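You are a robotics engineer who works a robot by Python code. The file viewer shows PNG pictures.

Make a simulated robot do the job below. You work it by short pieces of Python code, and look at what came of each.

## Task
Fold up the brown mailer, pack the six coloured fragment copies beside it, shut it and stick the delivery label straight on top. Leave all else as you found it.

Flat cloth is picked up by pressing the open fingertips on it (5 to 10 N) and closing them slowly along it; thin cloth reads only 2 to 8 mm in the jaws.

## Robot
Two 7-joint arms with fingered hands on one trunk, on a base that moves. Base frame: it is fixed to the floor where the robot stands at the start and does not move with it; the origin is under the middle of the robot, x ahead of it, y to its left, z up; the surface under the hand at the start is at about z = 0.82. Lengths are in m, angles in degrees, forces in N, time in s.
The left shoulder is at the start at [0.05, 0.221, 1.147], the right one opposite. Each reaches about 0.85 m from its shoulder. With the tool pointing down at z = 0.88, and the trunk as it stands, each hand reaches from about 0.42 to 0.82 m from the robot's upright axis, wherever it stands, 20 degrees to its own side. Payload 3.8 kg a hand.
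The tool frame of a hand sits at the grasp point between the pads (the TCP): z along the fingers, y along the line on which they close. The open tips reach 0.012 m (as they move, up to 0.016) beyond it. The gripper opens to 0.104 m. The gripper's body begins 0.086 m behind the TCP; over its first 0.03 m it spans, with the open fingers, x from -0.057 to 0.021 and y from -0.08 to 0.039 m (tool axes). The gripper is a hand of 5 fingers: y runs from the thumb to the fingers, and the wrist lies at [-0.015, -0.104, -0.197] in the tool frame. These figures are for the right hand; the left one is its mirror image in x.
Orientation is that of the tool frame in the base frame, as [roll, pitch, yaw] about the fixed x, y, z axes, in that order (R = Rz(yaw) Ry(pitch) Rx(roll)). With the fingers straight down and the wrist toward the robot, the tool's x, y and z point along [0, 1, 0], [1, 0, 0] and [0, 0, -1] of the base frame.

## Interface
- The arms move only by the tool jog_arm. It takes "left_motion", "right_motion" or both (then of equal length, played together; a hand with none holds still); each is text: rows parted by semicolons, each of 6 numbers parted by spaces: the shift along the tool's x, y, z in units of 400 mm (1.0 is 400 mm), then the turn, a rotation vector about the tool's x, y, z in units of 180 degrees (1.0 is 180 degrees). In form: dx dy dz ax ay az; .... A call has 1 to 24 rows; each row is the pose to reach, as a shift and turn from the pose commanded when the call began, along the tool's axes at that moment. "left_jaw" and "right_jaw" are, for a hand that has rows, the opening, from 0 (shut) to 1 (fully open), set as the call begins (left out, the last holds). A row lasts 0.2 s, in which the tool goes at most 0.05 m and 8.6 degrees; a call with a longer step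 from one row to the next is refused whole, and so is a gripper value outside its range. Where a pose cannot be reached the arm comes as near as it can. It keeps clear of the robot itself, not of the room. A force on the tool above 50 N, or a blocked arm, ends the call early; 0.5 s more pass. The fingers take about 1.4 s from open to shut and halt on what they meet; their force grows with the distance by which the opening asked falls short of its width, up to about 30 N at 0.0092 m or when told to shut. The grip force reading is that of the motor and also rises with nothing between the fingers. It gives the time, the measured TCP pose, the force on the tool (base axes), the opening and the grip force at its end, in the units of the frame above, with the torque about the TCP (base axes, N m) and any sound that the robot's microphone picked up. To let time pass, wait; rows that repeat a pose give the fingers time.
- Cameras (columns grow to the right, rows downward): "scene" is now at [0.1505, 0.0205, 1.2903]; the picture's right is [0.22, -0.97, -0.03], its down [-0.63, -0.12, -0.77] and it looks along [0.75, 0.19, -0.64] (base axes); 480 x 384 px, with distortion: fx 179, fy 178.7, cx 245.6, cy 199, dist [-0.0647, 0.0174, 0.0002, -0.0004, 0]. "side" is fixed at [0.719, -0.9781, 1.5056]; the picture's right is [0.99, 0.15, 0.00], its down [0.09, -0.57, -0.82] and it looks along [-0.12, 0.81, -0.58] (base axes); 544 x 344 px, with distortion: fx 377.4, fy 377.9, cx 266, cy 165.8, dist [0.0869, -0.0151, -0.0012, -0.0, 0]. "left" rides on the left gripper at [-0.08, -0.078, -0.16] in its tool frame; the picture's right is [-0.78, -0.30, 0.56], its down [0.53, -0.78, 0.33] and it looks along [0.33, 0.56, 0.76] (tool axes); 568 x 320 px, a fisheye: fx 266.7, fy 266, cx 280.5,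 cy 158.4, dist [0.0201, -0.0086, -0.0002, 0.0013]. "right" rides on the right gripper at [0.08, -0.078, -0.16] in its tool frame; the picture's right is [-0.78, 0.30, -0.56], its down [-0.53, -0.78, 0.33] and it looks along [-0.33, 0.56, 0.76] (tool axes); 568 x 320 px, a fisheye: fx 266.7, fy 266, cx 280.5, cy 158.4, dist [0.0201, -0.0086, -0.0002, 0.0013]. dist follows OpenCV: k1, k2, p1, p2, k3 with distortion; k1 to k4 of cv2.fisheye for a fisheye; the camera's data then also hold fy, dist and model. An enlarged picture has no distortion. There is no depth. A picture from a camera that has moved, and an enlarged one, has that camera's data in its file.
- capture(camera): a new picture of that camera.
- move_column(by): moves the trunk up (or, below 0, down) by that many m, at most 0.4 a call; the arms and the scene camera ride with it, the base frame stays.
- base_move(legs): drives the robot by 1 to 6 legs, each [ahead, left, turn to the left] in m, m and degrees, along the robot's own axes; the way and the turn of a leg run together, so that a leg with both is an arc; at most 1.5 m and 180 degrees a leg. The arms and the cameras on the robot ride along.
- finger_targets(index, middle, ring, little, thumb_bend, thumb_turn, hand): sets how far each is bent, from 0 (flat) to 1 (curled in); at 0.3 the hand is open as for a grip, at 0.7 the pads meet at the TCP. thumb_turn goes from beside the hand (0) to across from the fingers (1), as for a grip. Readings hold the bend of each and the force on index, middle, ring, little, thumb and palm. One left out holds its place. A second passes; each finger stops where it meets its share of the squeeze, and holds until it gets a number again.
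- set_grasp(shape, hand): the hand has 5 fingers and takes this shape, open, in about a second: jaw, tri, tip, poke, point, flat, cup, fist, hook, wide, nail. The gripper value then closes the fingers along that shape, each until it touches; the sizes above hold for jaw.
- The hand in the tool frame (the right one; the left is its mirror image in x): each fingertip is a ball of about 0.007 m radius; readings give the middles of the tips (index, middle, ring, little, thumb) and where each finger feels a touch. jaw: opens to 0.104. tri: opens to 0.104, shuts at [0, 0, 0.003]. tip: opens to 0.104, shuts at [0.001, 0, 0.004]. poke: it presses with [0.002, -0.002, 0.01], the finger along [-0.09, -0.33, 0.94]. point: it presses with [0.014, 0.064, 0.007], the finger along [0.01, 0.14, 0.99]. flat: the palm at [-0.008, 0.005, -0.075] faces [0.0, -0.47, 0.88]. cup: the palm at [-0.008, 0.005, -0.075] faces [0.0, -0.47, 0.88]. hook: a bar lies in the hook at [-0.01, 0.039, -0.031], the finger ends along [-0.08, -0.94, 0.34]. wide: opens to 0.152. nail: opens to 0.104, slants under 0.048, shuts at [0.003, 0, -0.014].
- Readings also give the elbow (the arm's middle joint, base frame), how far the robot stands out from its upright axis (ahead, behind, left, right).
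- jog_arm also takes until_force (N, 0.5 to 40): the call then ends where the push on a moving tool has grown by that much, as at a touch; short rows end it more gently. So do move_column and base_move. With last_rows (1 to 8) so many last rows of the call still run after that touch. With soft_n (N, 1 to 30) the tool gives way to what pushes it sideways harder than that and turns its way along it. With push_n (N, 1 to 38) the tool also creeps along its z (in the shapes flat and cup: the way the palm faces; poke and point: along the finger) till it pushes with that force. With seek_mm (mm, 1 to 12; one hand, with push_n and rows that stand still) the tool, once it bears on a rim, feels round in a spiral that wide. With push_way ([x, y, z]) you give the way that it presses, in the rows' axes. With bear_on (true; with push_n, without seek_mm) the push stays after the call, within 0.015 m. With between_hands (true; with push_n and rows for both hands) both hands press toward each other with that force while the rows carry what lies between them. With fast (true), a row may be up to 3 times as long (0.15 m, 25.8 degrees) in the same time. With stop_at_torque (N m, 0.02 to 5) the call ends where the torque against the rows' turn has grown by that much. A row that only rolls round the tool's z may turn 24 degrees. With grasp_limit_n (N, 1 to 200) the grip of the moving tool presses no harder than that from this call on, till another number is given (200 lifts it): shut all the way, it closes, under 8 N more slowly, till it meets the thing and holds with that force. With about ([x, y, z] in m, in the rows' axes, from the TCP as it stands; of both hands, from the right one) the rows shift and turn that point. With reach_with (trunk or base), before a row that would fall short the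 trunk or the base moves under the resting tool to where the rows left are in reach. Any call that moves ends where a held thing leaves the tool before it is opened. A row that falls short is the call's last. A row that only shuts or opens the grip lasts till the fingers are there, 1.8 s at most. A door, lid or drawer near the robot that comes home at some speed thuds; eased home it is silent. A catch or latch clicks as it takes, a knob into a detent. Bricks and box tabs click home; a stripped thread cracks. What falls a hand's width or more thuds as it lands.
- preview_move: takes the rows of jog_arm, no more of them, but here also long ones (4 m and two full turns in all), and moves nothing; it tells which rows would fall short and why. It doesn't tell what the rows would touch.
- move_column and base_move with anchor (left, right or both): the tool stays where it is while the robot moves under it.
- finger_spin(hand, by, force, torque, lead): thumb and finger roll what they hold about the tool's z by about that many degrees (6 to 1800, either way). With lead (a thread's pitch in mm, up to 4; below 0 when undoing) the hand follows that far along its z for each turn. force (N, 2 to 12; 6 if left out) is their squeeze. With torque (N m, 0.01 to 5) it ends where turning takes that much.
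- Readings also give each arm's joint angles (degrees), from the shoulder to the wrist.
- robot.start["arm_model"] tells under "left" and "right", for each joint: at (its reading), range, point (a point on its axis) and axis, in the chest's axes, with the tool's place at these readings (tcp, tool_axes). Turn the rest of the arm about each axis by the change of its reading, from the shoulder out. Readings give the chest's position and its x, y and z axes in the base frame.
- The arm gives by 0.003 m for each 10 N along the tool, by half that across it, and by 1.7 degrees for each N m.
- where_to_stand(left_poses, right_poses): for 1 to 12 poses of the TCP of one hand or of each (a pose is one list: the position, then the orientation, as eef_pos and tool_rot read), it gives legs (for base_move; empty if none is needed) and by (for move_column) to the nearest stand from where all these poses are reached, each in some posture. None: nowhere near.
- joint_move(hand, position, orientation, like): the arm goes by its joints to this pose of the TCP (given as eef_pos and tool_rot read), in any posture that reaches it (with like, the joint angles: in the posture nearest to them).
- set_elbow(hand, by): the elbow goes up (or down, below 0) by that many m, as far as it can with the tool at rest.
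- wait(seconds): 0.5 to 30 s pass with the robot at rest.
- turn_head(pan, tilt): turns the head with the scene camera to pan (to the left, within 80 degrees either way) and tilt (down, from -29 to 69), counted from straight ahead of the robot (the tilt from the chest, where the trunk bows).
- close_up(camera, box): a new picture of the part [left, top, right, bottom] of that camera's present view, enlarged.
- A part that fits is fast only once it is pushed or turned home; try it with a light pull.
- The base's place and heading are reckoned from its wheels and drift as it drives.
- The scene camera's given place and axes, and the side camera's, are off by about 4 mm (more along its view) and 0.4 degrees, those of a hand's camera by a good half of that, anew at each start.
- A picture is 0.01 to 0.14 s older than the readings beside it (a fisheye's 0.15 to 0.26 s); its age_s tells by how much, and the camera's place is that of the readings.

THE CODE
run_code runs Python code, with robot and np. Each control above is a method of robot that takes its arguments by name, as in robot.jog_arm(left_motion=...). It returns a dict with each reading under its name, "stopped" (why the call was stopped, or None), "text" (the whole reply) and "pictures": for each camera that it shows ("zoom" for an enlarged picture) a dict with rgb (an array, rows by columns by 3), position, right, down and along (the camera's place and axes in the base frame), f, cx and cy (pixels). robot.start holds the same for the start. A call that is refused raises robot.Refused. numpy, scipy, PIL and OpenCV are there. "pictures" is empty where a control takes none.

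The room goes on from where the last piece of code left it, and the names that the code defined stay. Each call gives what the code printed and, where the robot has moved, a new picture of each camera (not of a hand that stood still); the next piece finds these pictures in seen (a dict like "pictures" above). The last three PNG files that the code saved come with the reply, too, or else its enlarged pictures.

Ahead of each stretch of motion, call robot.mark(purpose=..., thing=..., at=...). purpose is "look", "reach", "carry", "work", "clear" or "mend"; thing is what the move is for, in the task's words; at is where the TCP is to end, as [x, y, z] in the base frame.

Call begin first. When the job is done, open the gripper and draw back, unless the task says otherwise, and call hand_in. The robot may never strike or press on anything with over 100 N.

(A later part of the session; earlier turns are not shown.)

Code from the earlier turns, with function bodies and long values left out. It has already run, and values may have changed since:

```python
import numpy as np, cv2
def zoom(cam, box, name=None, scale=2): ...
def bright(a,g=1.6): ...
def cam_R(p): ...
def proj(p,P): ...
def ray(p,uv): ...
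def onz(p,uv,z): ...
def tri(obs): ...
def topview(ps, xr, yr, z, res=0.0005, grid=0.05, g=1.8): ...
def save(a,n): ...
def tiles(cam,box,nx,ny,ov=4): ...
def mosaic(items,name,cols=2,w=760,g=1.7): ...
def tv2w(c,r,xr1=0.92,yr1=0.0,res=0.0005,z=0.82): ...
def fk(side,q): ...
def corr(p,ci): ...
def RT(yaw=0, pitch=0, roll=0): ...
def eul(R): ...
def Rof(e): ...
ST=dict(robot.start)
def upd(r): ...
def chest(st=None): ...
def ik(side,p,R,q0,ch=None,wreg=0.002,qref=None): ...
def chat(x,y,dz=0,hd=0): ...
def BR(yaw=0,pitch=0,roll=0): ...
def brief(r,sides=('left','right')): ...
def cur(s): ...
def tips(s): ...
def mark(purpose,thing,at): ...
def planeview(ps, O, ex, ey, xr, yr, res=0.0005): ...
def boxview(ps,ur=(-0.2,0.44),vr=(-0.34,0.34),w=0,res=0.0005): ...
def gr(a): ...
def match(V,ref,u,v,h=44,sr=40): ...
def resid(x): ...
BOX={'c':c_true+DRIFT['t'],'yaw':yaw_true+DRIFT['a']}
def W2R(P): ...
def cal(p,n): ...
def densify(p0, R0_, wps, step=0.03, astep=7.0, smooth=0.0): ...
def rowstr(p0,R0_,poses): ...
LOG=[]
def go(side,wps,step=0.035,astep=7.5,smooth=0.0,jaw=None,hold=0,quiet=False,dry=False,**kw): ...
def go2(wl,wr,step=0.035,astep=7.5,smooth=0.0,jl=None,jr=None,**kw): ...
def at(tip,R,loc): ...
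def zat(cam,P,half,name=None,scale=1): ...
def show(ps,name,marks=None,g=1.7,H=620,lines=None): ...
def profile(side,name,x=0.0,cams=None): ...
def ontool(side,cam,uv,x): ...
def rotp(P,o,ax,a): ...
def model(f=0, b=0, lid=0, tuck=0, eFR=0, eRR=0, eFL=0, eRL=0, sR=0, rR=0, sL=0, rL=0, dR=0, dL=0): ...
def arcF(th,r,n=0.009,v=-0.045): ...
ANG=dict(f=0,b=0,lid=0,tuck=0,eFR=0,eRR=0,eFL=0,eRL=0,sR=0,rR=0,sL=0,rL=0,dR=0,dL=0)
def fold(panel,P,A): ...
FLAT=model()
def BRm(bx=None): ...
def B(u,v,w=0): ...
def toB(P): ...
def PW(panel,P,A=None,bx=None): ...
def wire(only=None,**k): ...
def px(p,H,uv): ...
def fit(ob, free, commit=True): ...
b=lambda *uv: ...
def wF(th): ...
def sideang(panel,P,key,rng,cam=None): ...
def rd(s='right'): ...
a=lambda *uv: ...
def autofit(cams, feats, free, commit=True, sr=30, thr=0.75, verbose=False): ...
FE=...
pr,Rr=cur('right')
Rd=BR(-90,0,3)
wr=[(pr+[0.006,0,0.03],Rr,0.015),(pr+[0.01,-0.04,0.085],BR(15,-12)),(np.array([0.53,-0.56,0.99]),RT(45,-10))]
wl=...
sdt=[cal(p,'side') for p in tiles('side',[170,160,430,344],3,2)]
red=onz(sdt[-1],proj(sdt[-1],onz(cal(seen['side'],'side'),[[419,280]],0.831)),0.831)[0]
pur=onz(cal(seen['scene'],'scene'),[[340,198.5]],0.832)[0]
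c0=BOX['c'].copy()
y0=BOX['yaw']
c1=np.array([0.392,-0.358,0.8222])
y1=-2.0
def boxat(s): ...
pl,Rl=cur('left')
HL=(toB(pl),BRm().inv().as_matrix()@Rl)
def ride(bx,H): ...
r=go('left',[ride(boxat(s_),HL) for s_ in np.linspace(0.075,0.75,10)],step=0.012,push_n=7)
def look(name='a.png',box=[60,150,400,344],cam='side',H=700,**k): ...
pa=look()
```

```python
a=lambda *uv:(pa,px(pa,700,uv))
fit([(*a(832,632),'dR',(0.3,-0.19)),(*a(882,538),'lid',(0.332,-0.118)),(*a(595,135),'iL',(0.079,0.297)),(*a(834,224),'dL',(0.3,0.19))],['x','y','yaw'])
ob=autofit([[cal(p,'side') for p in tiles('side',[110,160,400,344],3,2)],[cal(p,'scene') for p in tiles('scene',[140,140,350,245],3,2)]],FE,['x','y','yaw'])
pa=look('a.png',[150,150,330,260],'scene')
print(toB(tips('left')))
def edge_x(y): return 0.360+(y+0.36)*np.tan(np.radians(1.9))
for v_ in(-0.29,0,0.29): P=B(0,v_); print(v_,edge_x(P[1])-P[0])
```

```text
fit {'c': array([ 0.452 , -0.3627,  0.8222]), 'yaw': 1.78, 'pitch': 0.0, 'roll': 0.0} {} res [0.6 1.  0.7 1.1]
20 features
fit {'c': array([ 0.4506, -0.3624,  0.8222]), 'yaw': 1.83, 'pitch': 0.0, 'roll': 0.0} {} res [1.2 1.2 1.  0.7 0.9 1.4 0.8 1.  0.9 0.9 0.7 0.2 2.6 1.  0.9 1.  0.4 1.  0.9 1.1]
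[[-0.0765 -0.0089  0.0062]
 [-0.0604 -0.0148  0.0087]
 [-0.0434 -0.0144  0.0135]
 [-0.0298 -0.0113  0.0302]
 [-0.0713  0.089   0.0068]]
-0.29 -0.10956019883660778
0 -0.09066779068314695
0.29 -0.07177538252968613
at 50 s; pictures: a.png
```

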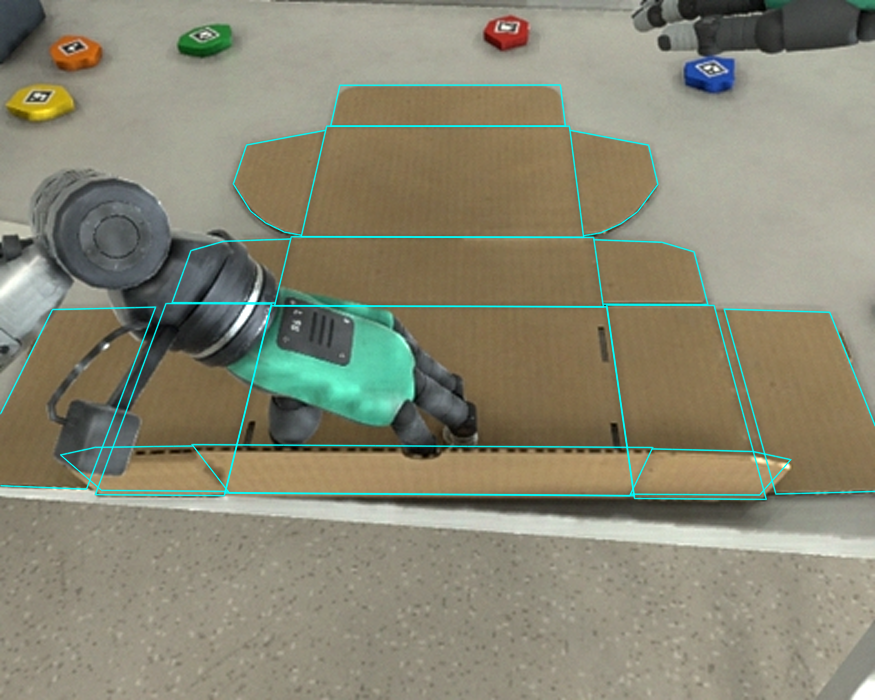

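```python
CMD={'left':None,'right':None}
def base_pose(side):
    p,R=cur(side); F=np.array(ST[side+'_wrist_force'])
    if np.linalg.norm(F)<2.0: return p,R
    if CMD[side] is not None: return CMD[side]
    return p-F*np.array([0.0003,0.0003,0.0006]),R
def run(P,jaws={},**kw):
    # P: {side: list of poses}
    n=max(len(v) for v in P.values())
    for s in P: P[s]=P[s]+[P[s][-1]]*(n-len(P[s]))
    for ci,ii in enumerate(np.array_split(np.arange(n),int(np.ceil(n/24)))):
        k={}
        for s in P:
            b=base_pose(s); k[s+'_motion']=rowstr(*b,[P[s][i] for i in ii])
            if jaws.get(s) is not None: k[s+'_jaw']=jaws[s]
        r=upd(robot.jog_arm(**k,**kw)); LOG.append(r['text'])
        for s in P: CMD[s]=None if (r['stopped'] or 'push_n' in kw or 'soft_n' in kw) else P[s][ii[-1]]
        if r['stopped']: break
    return r
def brief(r,sides=('left','right')):
    print('t',r.get('time_s'),'stopped',r.get('stopped'))
    for s in sides:
        if s+'_eef_pos' in r:
            print(' ',s,r[s+'_eef_pos'],r[s+'_tool_rot'],'F',r[s+'_wrist_force'],'w',r[s+'_width'],'g',r[s+'_grasp_force'],'ff',r[s+'_finger forces'],'q',np.round(r[s+'_joint angles']).astype(int).tolist())
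    known=set(robot.start.keys())
    for l in r['text'].split('\n'):
        if l.split(':')[0] not in known and 'joints allow' not in l and not l.startswith('stopped in'): print('  >',l)
def go(side,wps,step=0.035,astep=7.5,smooth=0.0,jaw=None,hold=0,quiet=False,**kw):
    poses=densify(*base_pose(side),wps,step,astep,smooth); poses+=[poses[-1]]*hold
    r=run({side:poses},{side:jaw},**kw)
    if not quiet: brief(r,(side,)); print('   err mm',np.round((cur(side)[0]-poses[-1][0])*1000,1),'rows',len(poses))
    return r
def go2(wl,wr,step=0.035,astep=7.5,smooth=0.0,jl=None,jr=None,**kw):
    a=densify(*base_pose('left'),wl,step,astep,smooth); b=densify(*base_pose('right'),wr,step,astep,smooth)
    r=run({'left':a,'right':b},{'left':jl,'right':jr},**kw)
    brief(r); print('   err mm',np.round((cur('left')[0]-a[-1][0])*1000,1),np.round((cur('right')[0]-b[-1][0])*1000,1),'rows',len(a),len(b))
    return r
pl,Rl=cur('left'); HL=(toB(pl)+[0,0,-0.0005],BRm().inv().as_matrix()@Rl)
c0=BOX['c'].copy(); y0=BOX['yaw']; c1=np.array([0.394,-0.364,0.8222]); y1=-2.0
bxs=[{'c':c0+(c1-c0)*s_,'yaw':y0+(y1-y0)*min(1,1.5*s_)} for s_ in np.linspace(0.2,1,5)]
def tipped(bx,a,ue=-0.034):
    piv=bx['c']+BRm(bx).apply([ue,0,-0.002]); b2=dict(bx); b2['pitch']=-a
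    b2['c']=piv+BRm(b2).apply([-ue,0,0.002]); return b2
bxs+=[tipped(bxs[-1],a_) for a_ in(4,8,12)]
mark('work','tip the brown mailer to lift its lid off the table',ride(bxs[-1],HL)[0])
r=run({'left':[ride(b_,HL) for b_ in bxs]}); brief(r,('left',))
BOX.update(bxs[-1]); ANG.update(b=-5,lid=-3)
pa=look('a.png')
```

```text
t 52.6 stopped None
  left [0.3202, -0.3203, 0.8281] [179.4, -15.1, -1.1] F [-0.9, 0.8, 3.0] w 0.097 g 4.4 ff [1.7, 0.0, 0.0, 0.1, 1.5, 0.0] q [24, 46, -32, 126, 66, -70, -49]
  > left_touch: [[-0.0077, 0.0517, 0.0091], -, -, -, [0.0001, -0.0525, 0.0099]]
at 53 s; pictures: scene, left, side, a.png
```

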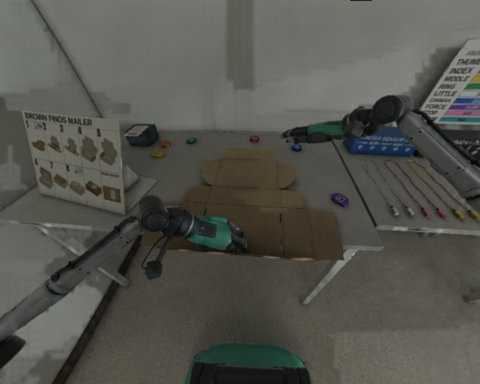

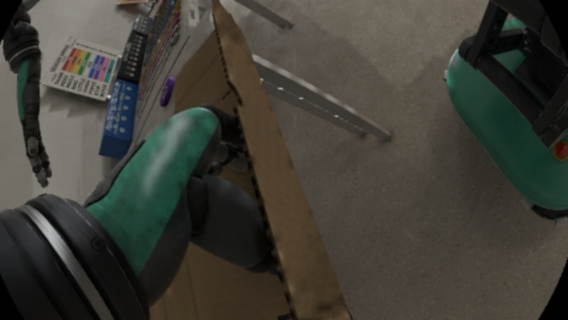

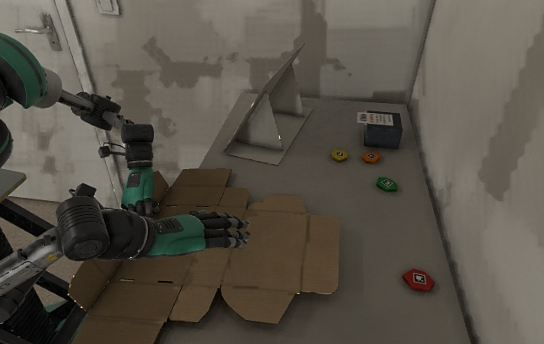

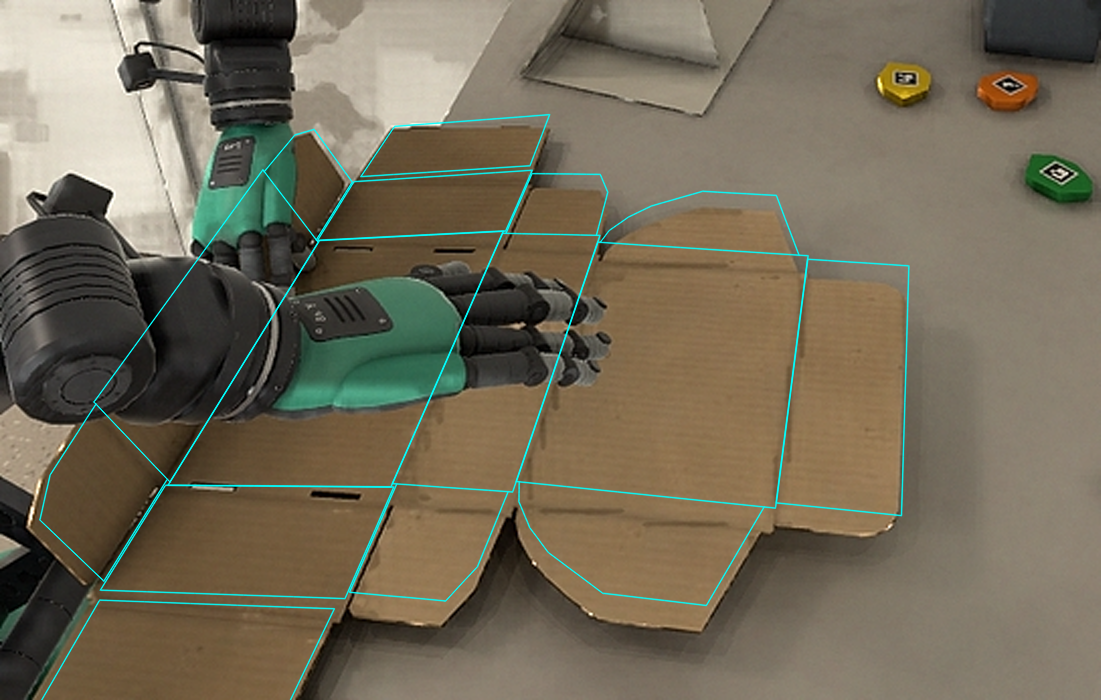

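```python
BOX['pitch']=-8; BOX['c'][2]=0.8222+0.034*np.sin(np.radians(8)); ANG.update(b=-3,lid=-1)
ob=autofit([[cal(p,'side') for p in tiles('side',[60,160,360,344],3,2)],[cal(p,'scene') for p in tiles('scene',[135,140,350,265],3,2)]],FE,['x','y','z','yaw','pitch','roll','b','lid'],thr=0.7)
print(PW('dR',[(0.239,-0.19),(0.3,-0.19)]),PW('tuck',(0.408,0)))
pa=look('a.png',[135,140,350,265],'scene')
for v_ in(-0.29,0,0.29): P=B(0,v_); print(v_,edge_x(P[1])-P[0])
FT=np.array(ST['right_fingertips']); print(FT)
MID=FT[1]; IDX=FT[0]
Re=RT(60,-12)
for name,tip,R in [('entry',PW('dR',(0.275,-0.165))[0]+[0,0,-0.025],Re)]:
    q,e,er,pp=ik('right',tip-R@MID,R,ST['right_joint angles']); print(name,np.round(q),e,er,pp[3],pp[5])
```

```text
22 features
fit {'c': array([ 0.3913, -0.372 ,  0.8265]), 'yaw': -2.34, 'pitch': -7.4, 'roll': 0.16} {'b': -1.9, 'lid': -1.1} res [1.2 1.2 0.8 0.8 1.  0.9 1.1 1.1 0.7 0.5 0.1 1.  1.1 6.1 1.1 1.4 0.9 0.6 0.7 0.2 0.6 0.5]
[[ 0.6211 -0.5716  0.8502]
 [ 0.6819 -0.574   0.8548]] [[ 0.7972 -0.3886  0.8636]]
-0.29 -0.02957317662728165
0 -0.03168192855858737
0.29 -0.03379068048989314
[[ 0.0117  0.0957 -0.0239]
 [-0.0101  0.1058 -0.0196]
 [-0.0317  0.0942 -0.0198]
 [-0.0551  0.0754 -0.0371]
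 [ 0.04    0.0561 -0.0465]]
entry [ 66.  23. -37.  33.  90. -65. -76.] 4.016620658816602e-05 0.005470093215386671 [ 0.2187 -0.7292  1.0184] [ 0.5409 -0.7605  0.958 ]
at 53 s; pictures: a.png
```

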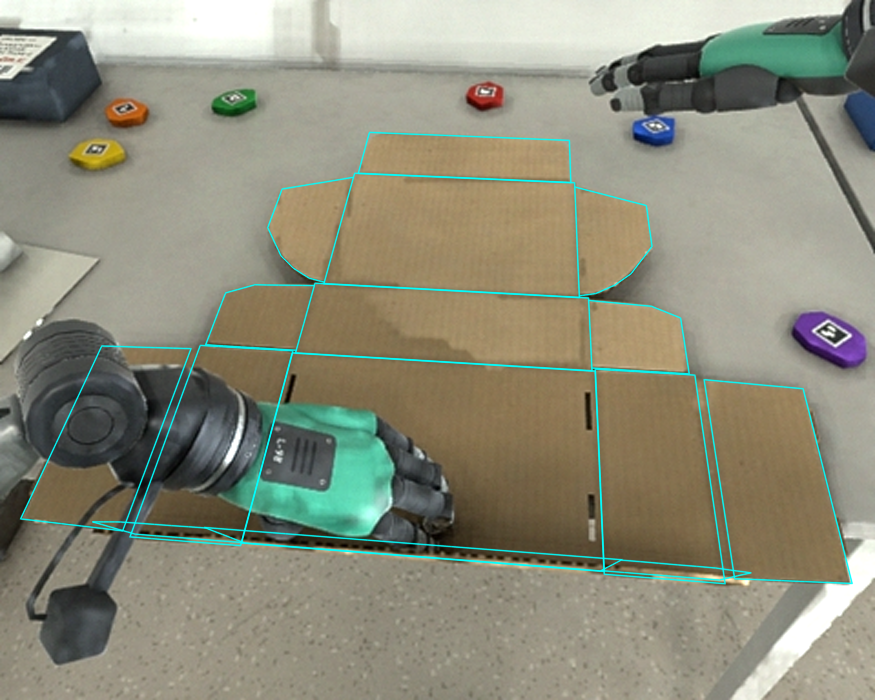

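```python
mark('reach','lid of the brown mailer',[0.61,-0.70,0.83])
r=upd(robot.finger_targets(hand='right',index=0.0,middle=0.95,ring=0.95,little=0.95,thumb_bend=0.75,thumb_turn=0.45))
print(r['right_fingertips'],r['right_bend'],r['right_finger forces'])
profile('right','a.png',x=0.012,cams=['right','scene'])
```

```text
[[0.0117, 0.0957, -0.0239], [-0.0103, 0.0071, 0.0005], [-0.0258, -0.0018, 0.0004], [-0.0471, 0.0047, -0.0136], [0.0621, 0.0057, -0.0195]] [0.0, 0.71, 0.72, 0.71, 0.84, 0.28] [0.1, 0.1, 0.0, 0.0, 0.0, 0.0]
at 55 s; pictures: scene, right, side, a.png
```

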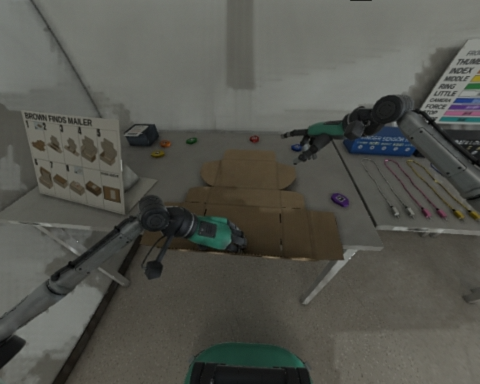

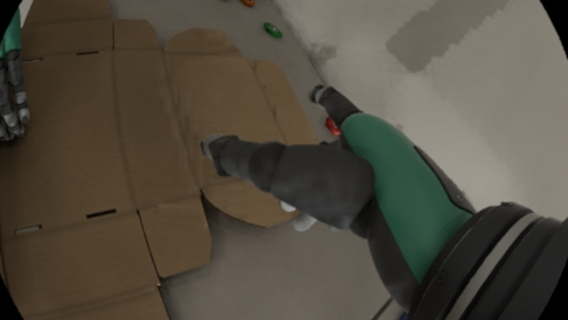

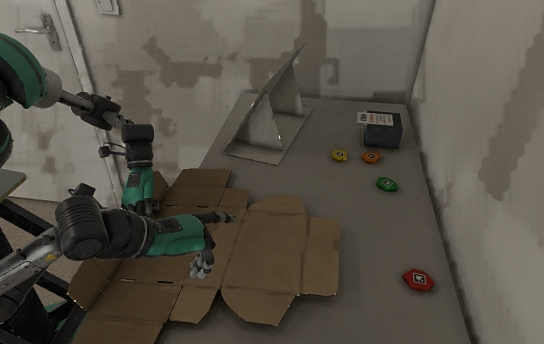

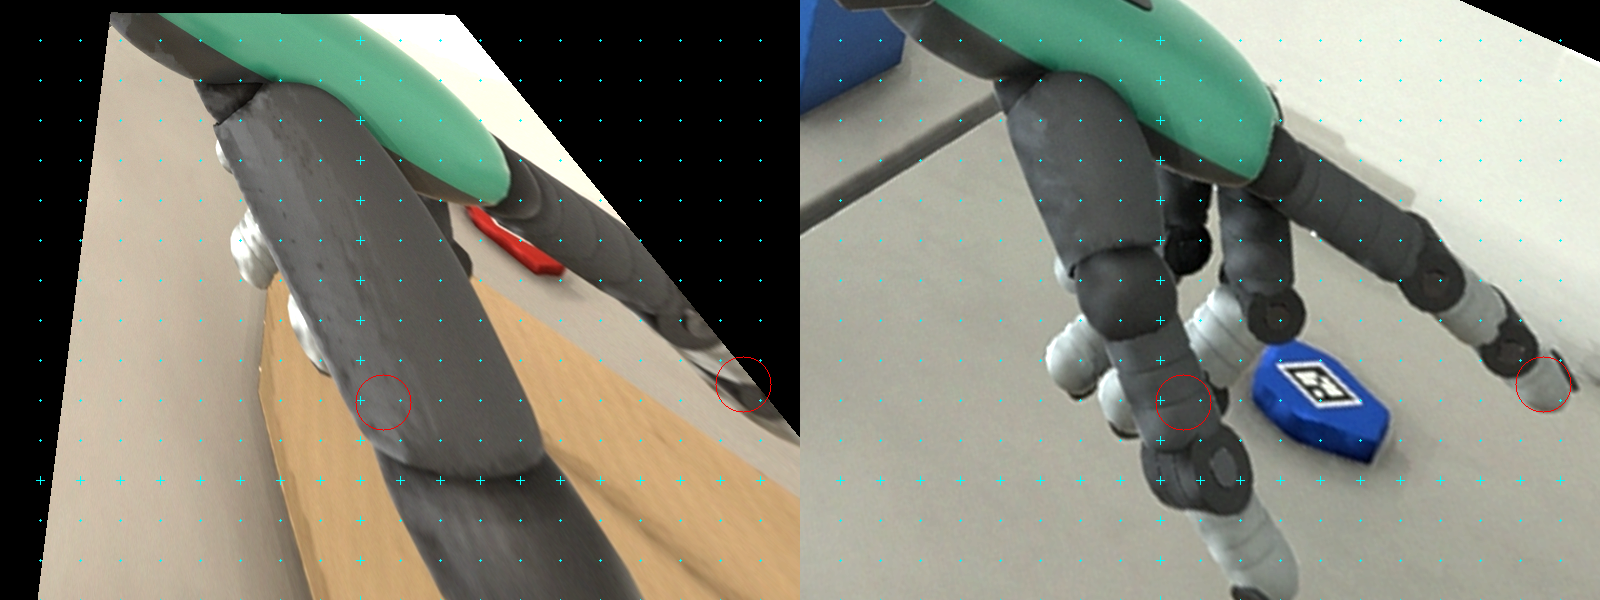

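```python
r=robot.capture(camera='scene'); print([k for k in r.keys()]); print(r['text'][:600])
if 'right_fingertips' in r: upd(r); print(r['right_fingertips'],r['right_bend'])
profile('right','a.png',x=0.012,cams=['side','scene'])
```

```text
['stopped', 'text', 'taken', 'pictures']
taken
at 55 s; pictures: a.png
```

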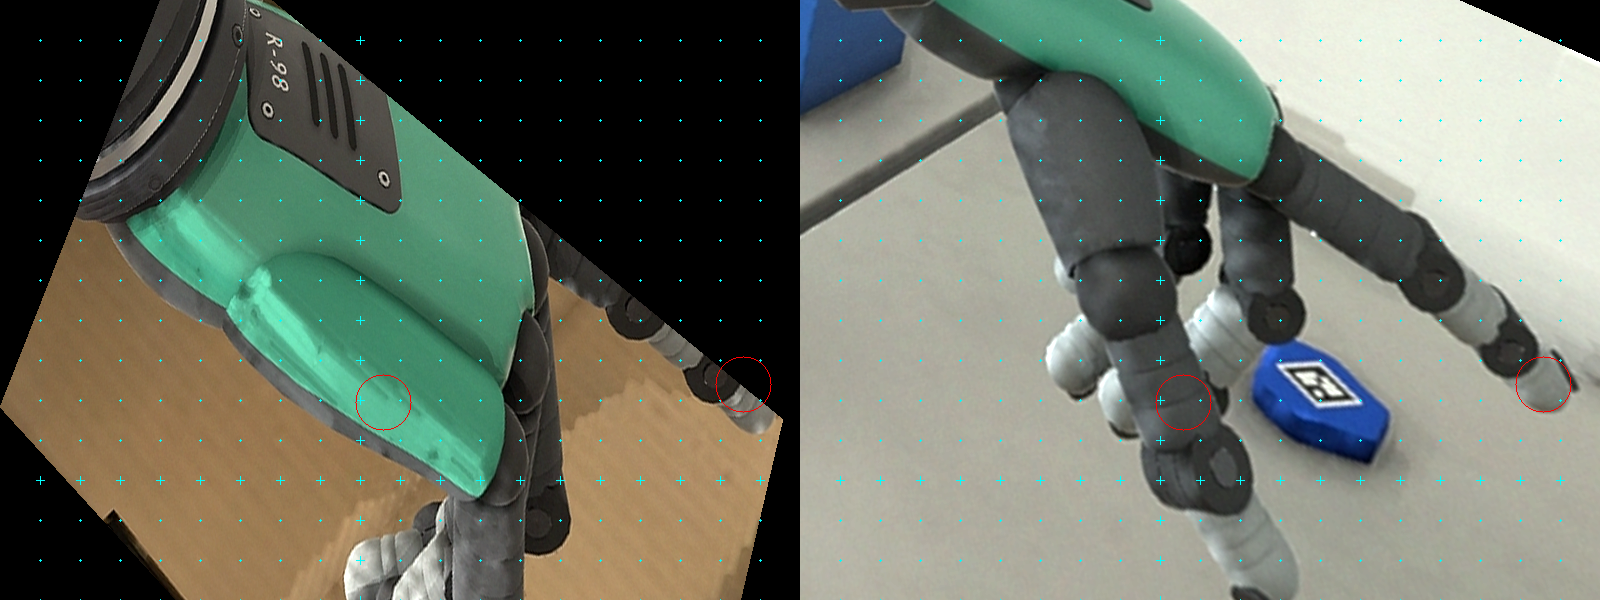

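```python
PI=np.array([0.0117,0.0957,-0.0239])
E=PW('dR',(0.283,-0.19))[0]; print(E)
Re=RT(62,3)
w=at([E[0]-0.016,E[1]-0.030,0.872],Re,PI)
q,e,er,pp=ik('right',*w,ST['right_joint angles']); print(np.round(q),e)
mark('reach','lid of the brown mailer',w[0])
r=go('right',[at([E[0]-0.025,E[1]-0.03,0.93],Re,PI),w],step=0.035,smooth=1)
print(ST['right_fingertips'],ST['right_bend']); print(tips('right'))
```

```text
[ 0.665  -0.5733  0.8535]
[ 85.  18. -44.  11.  80. -75. -78.] 0.007971751964972391
t 55.8 stopped stopped in row 3 (left hand): the held thing left the tool; the commanded pose is now the measured one
  right [0.5476, -0.5927, 0.9737] [173.0, 0.3, 138.9] F [-0.7, -0.4, 0.9] w 0.0881 g 0.0 ff [0.0, 0.0, 0.0, 0.0, 0.0, 0.0] q [69, 43, -44, 82, 81, -69, -23]
  > left_touch: [[-0.0095, 0.0553, 0.007], -, -, -, [-0.0008, -0.055, 0.0102]]
   err mm [-66.2 101.6 120.6] rows 7
[[0.0115, 0.0957, -0.0236], [-0.0105, -0.018, -0.0321], [-0.0244, -0.0203, -0.0202], [-0.0372, -0.0195, -0.033], [0.0599, 0.0054, -0.0182]] [0.0, 0.87, 0.81, 0.84, 0.84, 0.51]
[[ 0.5993 -0.5156  1.0087]
 [ 0.5411 -0.6159  1.0034]
 [ 0.5511 -0.6257  0.9914]
 [ 0.5601 -0.6347  1.0043]
 [ 0.5045 -0.5509  0.9921]]
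at 56 s; pictures: scene, right, side
```

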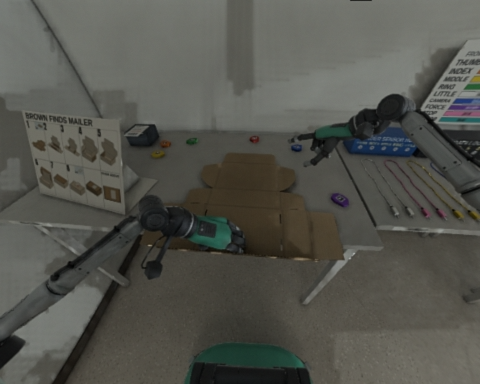

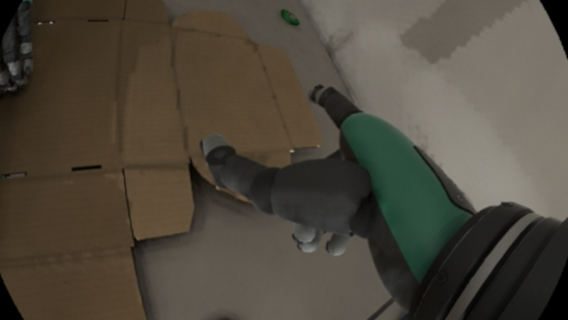

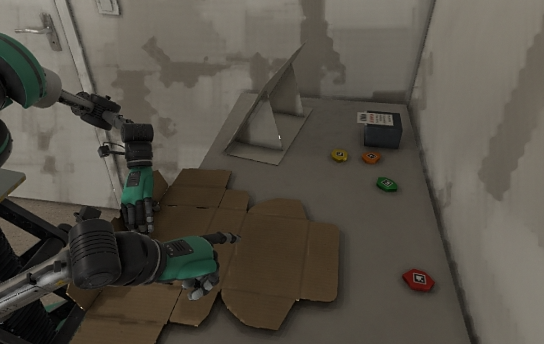

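```python
CMD['left']=None
print(ST['left_eef_pos'],ST['left_wrist_force'],ST['left_finger forces'],ST['left_grasp_force'])
BOX['pitch']=-5.5
def refit(free,sb=[60,160,360,344],cb=[135,140,350,265],feats=None,extra=(),thr=0.7,**k):
    cs=[[cal(p,'side') for p in tiles('side',sb,3,2)],[cal(p,'scene') for p in tiles('scene',cb,3,2)]]+[[cal(p,h) for p in tiles(h,[0,0,568,320],4,2)] for h in extra]
    return autofit(cs,feats or FE,free,thr=thr,**k)
ob=refit(['x','y','z','yaw','pitch','roll','b','lid'])
print(PW('dR',[(0.239,-0.19),(0.3,-0.19)]))
for yaw,pit in [(45,5),(50,5),(55,5)]:
    E=PW('dR',(0.28,-0.175))[0]; E[2]=0.83
    q,e,er,pp=ik('right',*at(E,RT(yaw,pit),PI),ST['right_joint angles']); print(yaw,np.round(q),round(e,4),pp[5])
pa=look('a.png')
```

```text
[0.3201, -0.3205, 0.8297] [0.6, 0.0, 2.3] [1.3, 0.0, 0.0, 0.1, 0.8, 0.0] 0.1
20 features
fit {'c': array([ 0.3907, -0.3724,  0.8256]), 'yaw': -2.46, 'pitch': -6.14, 'roll': 0.2} {'b': -3.3, 'lid': -0.6} res [0.4 1.1 1.5 1.  0.7 1.2 1.2 0.3 0.6 1.4 1.6 7.9 1.4 1.7 0.9 0.9 0.6 0.4 0.4 0.2]
[[ 0.6208 -0.5725  0.8408]
 [ 0.6817 -0.5751  0.8432]]
45 [ 72.  26. -52.  43.  76. -64. -40.] 0.0 [ 0.5508 -0.7083  1.0201]
50 [ 75.  22. -50.  32.  78. -66. -52.] 0.0 [ 0.5642 -0.7175  1.0201]
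55 [ 82.  13. -45.  11.  77. -67. -68.] 0.0029 [ 0.5742 -0.7246  1.0206]
at 56 s; pictures: a.png
```

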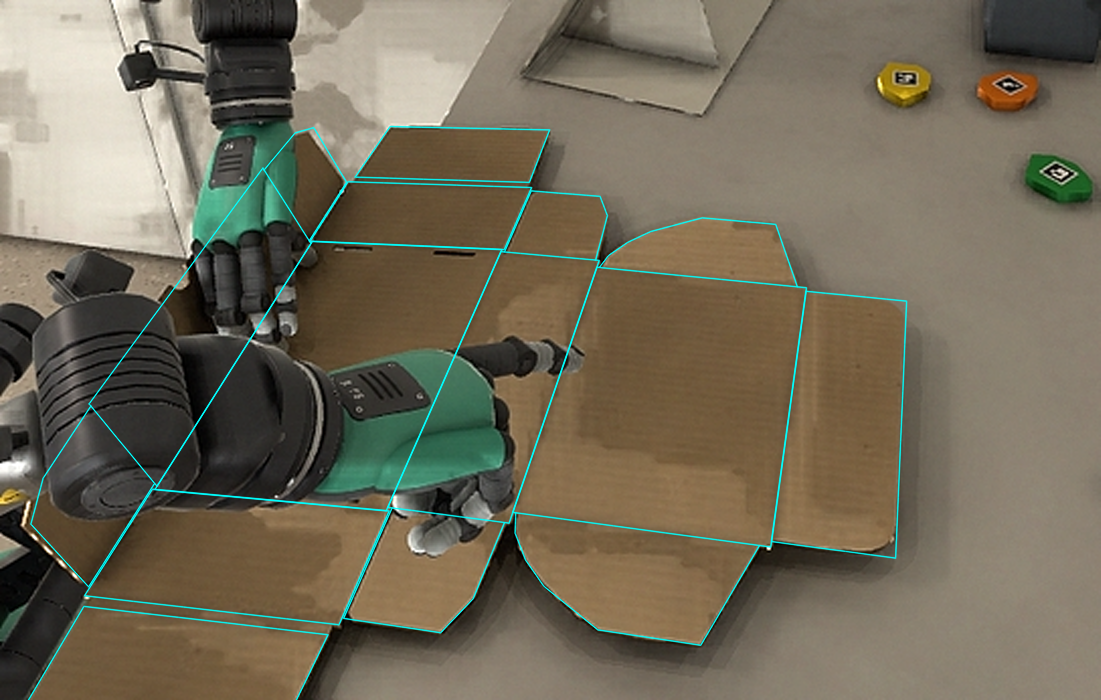

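```python
pl,Rl=cur('left')
flat_bx={'c':np.array([0.3907,-0.3724,0.8222]),'yaw':-2.4,'pitch':0,'roll':0}
bt=tipped(flat_bx,14.5,-0.031)
E=PW('dR',(0.272,-0.19),ANG,bt)[0]; print(E)
Re=RT(55,-9); hd=np.array([np.cos(np.radians(55)),np.sin(np.radians(55)),0])
pre=np.array([E[0],E[1],0.862])-hd*0.028
mark('reach','lid of the brown mailer',at(pre,Re,PI)[0])
wr=[at(pre+[-0.012,-0.025,0.085],RT(53,-9),PI),at(pre+[-0.003,-0.004,0.03],Re,PI),(*at(pre,Re,PI),0.015)]
wl=[(pl+[0.001,0,-0.0085],Rl,0.002)]
r=go2(wl,wr,step=0.03,smooth=0.8)
BOX.update(bt)
print(tips('right'),ST['right_bend'])
ob=refit(['x','y','z','yaw','pitch','roll','b','lid'])
print(PW('dR',[(0.239,-0.19),(0.272,-0.19),(0.3,-0.19)]))
pa=look('a.png')
```

```text
[ 0.647  -0.5733  0.8863]
t 58.4 stopped None
  left [0.321, -0.321, 0.8232] [178.9, -15.2, -1.1] F [-1.3, 0.4, 3.9] w 0.0924 g 0.1 ff [0.0, 4.2, 0.0, 0.1, 0.3, 0.0] q [24, 46, -32, 125, 66, -68, -50]
  right [0.5886, -0.6786, 0.8191] [171.4, -0.2, 144.9] F [0.2, 0.0, 0.7] w 0.0846 g 0.1 ff [0.0, 0.1, 0.0, 0.0, 0.0, 0.1] q [64, 33, -40, 46, 90, -65, -64]
  > left_touch: [-, [0.0105, 0.0561, 0.0108], -, -, -]
   err mm [-0.1 -0.5  2. ] [ 0.2 -1.3 -4.3] rows 4 9
[[ 0.6317 -0.5975  0.8568]
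 [ 0.5859 -0.6996  0.8654]
 [ 0.5949 -0.7119  0.87  ]
 [ 0.6085 -0.7212  0.8761]
 [ 0.5439 -0.6418  0.8402]] [0.0, 0.95, 0.95, 0.95, 0.82, 0.51]
21 features
fit {'c': array([ 0.3892, -0.3719,  0.8296]), 'yaw': -2.47, 'pitch': -15.24, 'roll': 0.24} {'b': -1.1, 'lid': -2.5} res [0.3 3.9 0.8 0.3 0.4 0.8 1.5 1.3 0.9 0.7 0.3 0.2 1.6 0.6 0.1 0.8 0.3 0.4 0.5 0.7 0.5]
[[ 0.6131 -0.5717  0.8857]
 [ 0.6453 -0.5731  0.8924]
 [ 0.6727 -0.5743  0.898 ]]
at 58 s; pictures: scene, right, left, side, a.png
```

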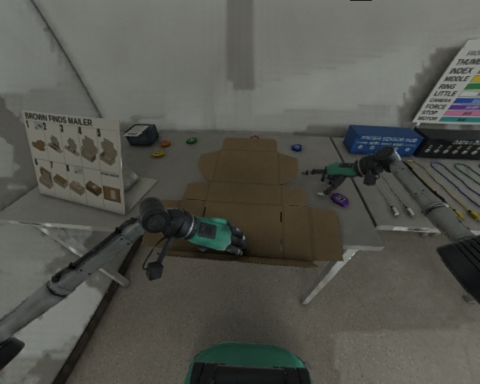

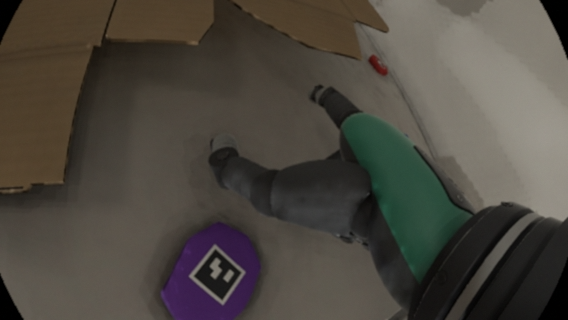

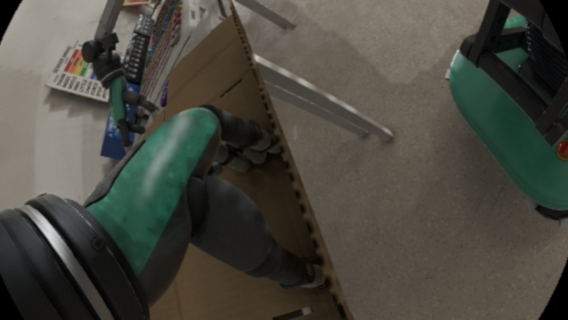

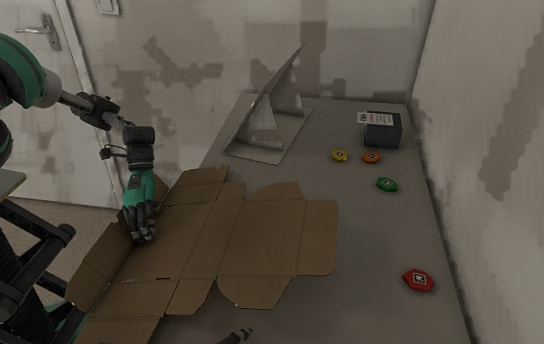

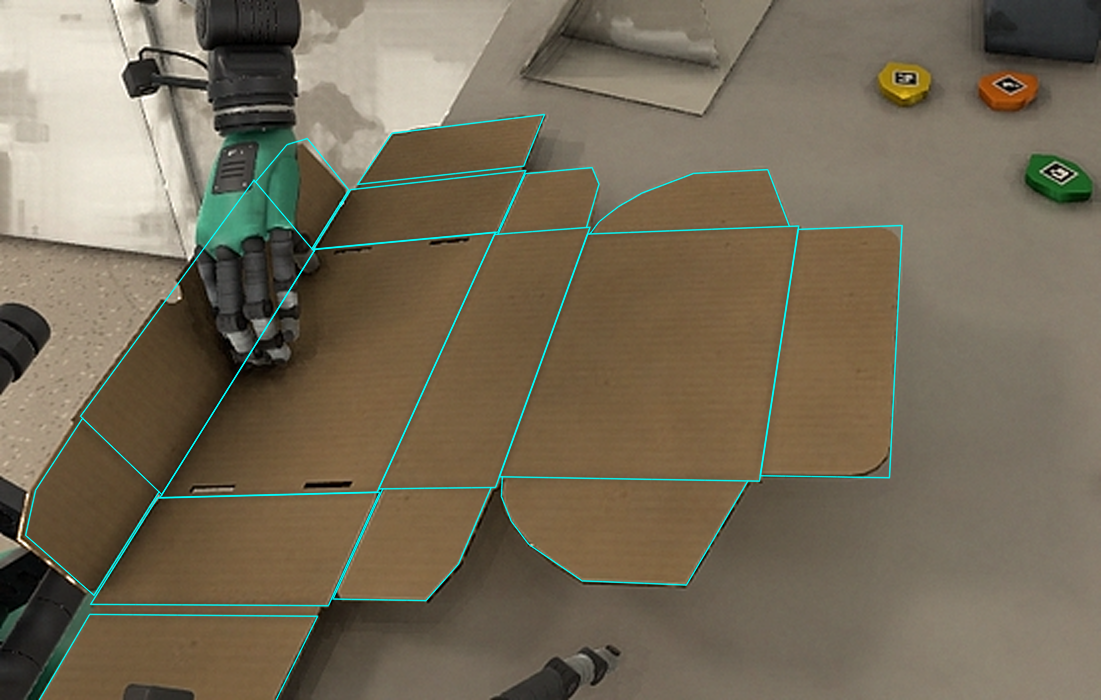

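```python
tip=np.array([E[0],E[1],0.859])+hd*0.039
mark('reach','lid of the brown mailer',at(tip,Re,PI)[0])
r=go('right',[at(tip,Re,PI)],step=0.02)
print(tips('right')[0])
def BF(u,v,w=0): return flat_bx['c']+BRm(flat_bx).apply([u,v,w])
LM=np.array([0.0101,0.1058,-0.0196]); Rfl=RT(-72-2.4,-12)
pl,Rl=cur('left')
mark('reach','hold the floor of the brown mailer',at(BF(0.010,0.075,0.007),Rfl,LM)[0])
r=go('left',[(pl+[0.001,0,0.012],Rl,0.006),(pl+[0.02,0.015,0.05],RT(-88,-2,8)),at(BF(0.010,0.075,0.10),Rfl,LM)],step=0.03,jaw=1.0,smooth=0.7)
r=upd(robot.set_grasp(shape='flat',hand='left'))
print(ST['right_finger forces'],ST['right_wrist_force'])
pa=look('a.png')
```

```text
t 59.8 stopped None
  right [0.6262, -0.6225, 0.8218] [170.9, 0.0, 144.9] F [-1.3, 0.0, 0.0] w 0.0846 g 0.1 ff [0.0, 0.0, 0.0, 0.0, 0.0, 0.0] q [73, 20, -41, 27, 87, -63, -68]
  > left_touch: [-, [0.0146, 0.0558, 0.0123], -, -, -]
   err mm [-0.7 -0.1  1.4] rows 4
[ 0.669  -0.5416  0.8602]
t 62.0 stopped None
  left [0.3694, -0.2043, 0.8806] [167.7, 0.1, 15.6] F [-0.3, 0.6, -0.3] w 0.0957 g 0.1 ff [0.1, 0.1, 0.1, 0.0, 0.0, 0.1] q [21, 53, -11, 110, 95, -74, -51]
   err mm [ 2.   0.5 -0.4] rows 8
[0.1, 0.0, 0.0, 0.1, 0.0, 0.0] [0.3, 0.3, -0.6]
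at 63 s; pictures: scene, right, left, side, a.png
```

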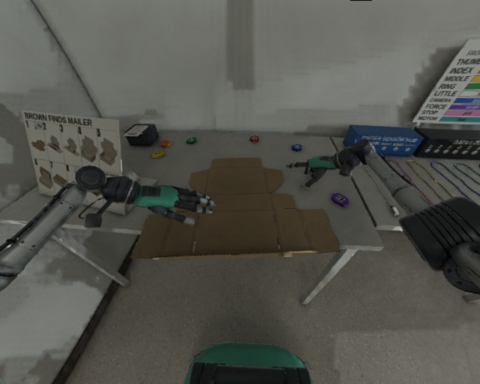

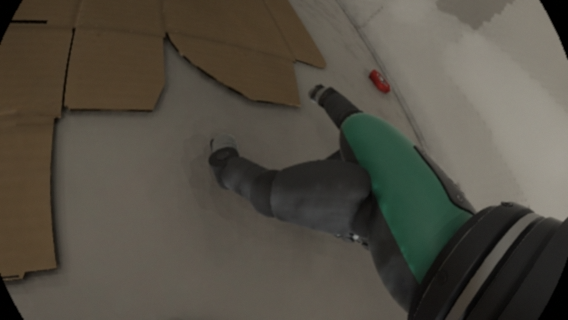

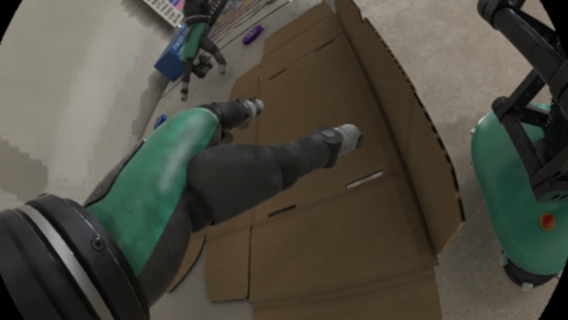

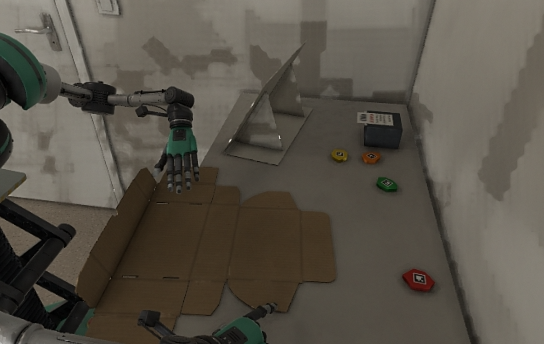

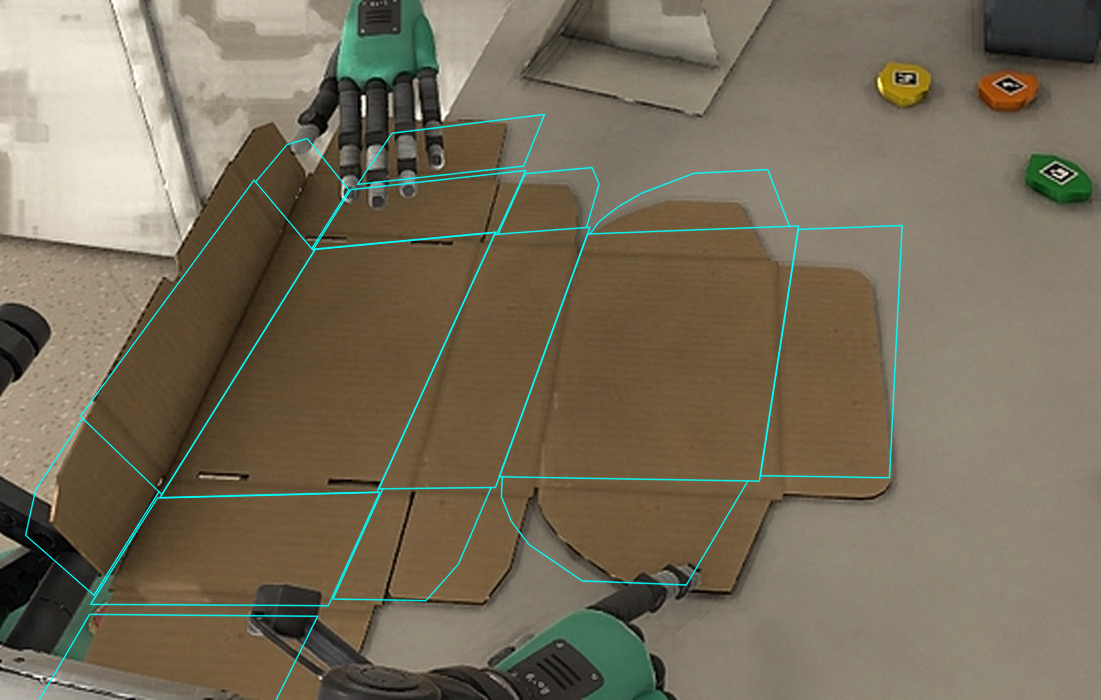

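```python
BOX.update(pitch=0,roll=0,yaw=5); BOX['c']=np.array([0.39,-0.36,0.8222]); ANG.update(b=0,lid=0)
a=lambda *uv:(pa,px(pa,700,uv))
fit([(*a(732,593),'dR',(0.3,-0.19)),(*a(782,499),'lid',(0.332,-0.118)),(*a(505,124),'iL',(0.079,0.297)),(*a(743,205),'dL',(0.3,0.19)),(*a(223,476),'base',(-0.045,-0.1228))],['x','y','yaw'])
ob=refit(['x','y','yaw'])
for v_ in(-0.29,0,0.075,0.15,0.29): P=B(0,v_); print(v_,round(edge_x(P[1])-P[0],4))
print(ST['left_fingertips'],ST['left_bend'])
pa=look('a.png',[125,140,350,270],'scene')
```

```text
fit {'c': array([ 0.3814, -0.3602,  0.8222]), 'yaw': 4.66, 'pitch': 0.0, 'roll': 0.0} {} res [0.3 0.6 2.3 2.8 0.8]
21 features
fit {'c': array([ 0.3798, -0.3585,  0.8222]), 'yaw': 4.59, 'pitch': 0.0, 'roll': 0.0} {} res [0.6 1.3 0.7 0.6 0.7 1.  1.3 0.4 0.9 0.9 0.9 0.3 1.4 0.7 1.2 1.2 0.9 0.5 0.5 1.  0.9]
-0.29 -0.0526
0 -0.0198
0.075 -0.0113
0.15 -0.0028
0.29 0.013
[[-0.0114, 0.0914, -0.0178], [0.0108, 0.1047, -0.0164], [0.0315, 0.0929, -0.0193], [0.0528, 0.0711, -0.0305], [-0.0471, 0.0521, -0.0433]] [0.03, 0.01, 0.04, 0.07, 0.34, 0.2]
at 63 s; pictures: a.png
```

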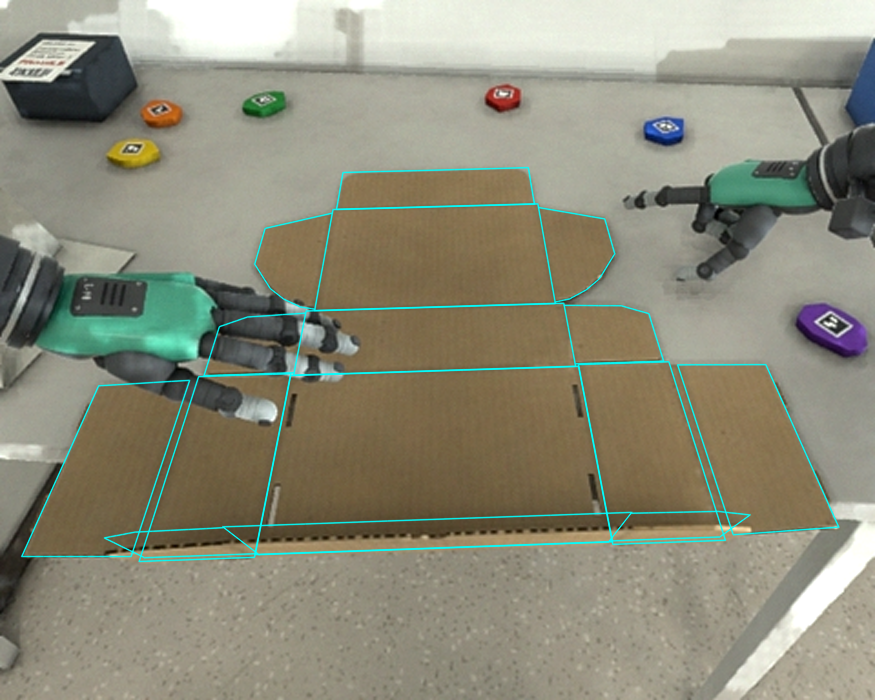

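```python
flat_bx=dict(BOX); flat_bx['c']=BOX['c'].copy()
LT=np.array([[-0.0117,0.0957,-0.0239],[0.0101,0.1058,-0.0196],[0.0317,0.0942,-0.0198],[0.0551,0.0754,-0.0371],[-0.042,0.055,-0.046]])
def holdpose(roll,T,pitch=-16,yaw=-63,uv=(0.028,0.065),h=0.0075):
    R=RT(yaw+flat_bx['yaw'],pitch,roll); W=T@R.T
    p=BF(*uv,0)-W[1]; p[2]=flat_bx['c'][2]+h-W[:,2].min()
    return p,R
for roll in (0,10,15,20,25): p,R=holdpose(roll,LT); print(roll,toB(LT@R.T+p)[:,2])
p,R=holdpose(19,LT); print(toB(LT@R.T+p)); 
pts_=np.array([[-0.08,-0.078,-0.16],[0.015,-0.104,-0.197],[-0.035,-0.03,-0.085],[0,-0.052,-0.10],[0.055,0.0,-0.075]]); print(toB(pts_@R.T+p))
q,e,er,pp=ik('left',p,R,ST['left_joint angles']); print(np.round(q),e,pp[3],pp[5])
```

```text
0 [0.0119 0.0105 0.0075 0.0189 0.0219]
10 [0.0075 0.01   0.0107 0.0261 0.0121]
15 [0.0075 0.0118 0.0145 0.0316 0.0093]
20 [0.0084 0.0146 0.0192 0.038  0.0075]
25 [0.0112 0.0192 0.0256 0.0459 0.0075]
[[ 0.0043  0.0651  0.0079]
 [ 0.028   0.065   0.0137]
 [ 0.042   0.0847  0.0179]
 [ 0.048   0.1134  0.0363]
 [-0.0447  0.0909  0.0075]]
[[-0.1701  0.2058  0.0641]
 [-0.1143  0.2737  0.1219]
 [-0.0848  0.1743  0.0231]
 [-0.0692  0.2106  0.0424]
 [ 0.0057  0.1849  0.0511]]
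[-11.  44.  -0. 123.  67. -45. -56.] 5.706639289028228e-06 [-0.0681  0.011   0.9361] [ 0.2437 -0.0945  0.9442]
at 63 s; pictures: none, as the robot has not moved
```

```python
HP=dict(pitch=-14,yaw=-73,uv=(0.025,0.065))
p,R=holdpose(20,LT,h=0.020,**HP); print(toB(pts_@R.T+p))
E=PW('dR',(0.272,-0.19))[0]
Re=RT(58,-9); hd=np.array([np.cos(np.radians(58)),np.sin(np.radians(58)),0])
pre=np.array([E[0],E[1],0.856])-hd*0.028
mark('mend','hold and tip the brown mailer',p-[0,0,0.013])
r=go2([(p+[0,0,0.025],R),(p,R,0.015)],[(*at(pre,Re,PI),0.006)],step=0.025,smooth=0.6)
LT=np.array(ST['left_fingertips']); print(LT); print(toB(tips('left'))); print(toB(tips('right'))[[0,4]])
```

```text
[[-0.1481  0.2341  0.0812]
 [-0.0824  0.2899  0.1416]
 [-0.0687  0.1907  0.0392]
 [-0.0476  0.2233  0.0598]
 [ 0.0222  0.1855  0.0676]]
t 64.4 stopped None
  left [0.3688, -0.1978, 0.8027] [166.3, -19.9, 21.6] F [-1.0, -0.2, -0.4] w 0.0002 g 0.0 ff [0.0, 0.1, 0.0, 0.1, 0.0, 0.1] q [-4, 51, -4, 119, 80, -49, -65]
  right [0.6135, -0.6349, 0.8178] [170.9, 0.4, 148.3] F [1.0, 0.4, 0.4] w 0.0849 g 0.0 ff [0.1, 0.0, 0.1, 0.0, 0.0, 0.0] q [70, 24, -40, 33, 88, -66, -70]
   err mm [-0.1  0.7  0. ] [ 0.4 -1.8  0.4] rows 5 4
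[[-0.013   0.0927 -0.0203]
 [ 0.0107  0.106  -0.0195]
 [ 0.0322  0.0967 -0.0236]
 [ 0.0547  0.0759 -0.0359]
 [-0.0412  0.0576 -0.0472]]
[[ 0.0015  0.0718  0.0153]
 [ 0.0259  0.0656  0.0256]
 [ 0.0417  0.0809  0.0346]
 [ 0.0529  0.1085  0.0488]
 [-0.0415  0.101   0.0224]]
[[ 0.256  -0.2133  0.0354]
 [ 0.1666 -0.2565  0.0161]]
at 64 s; pictures: scene, right, left, side
```

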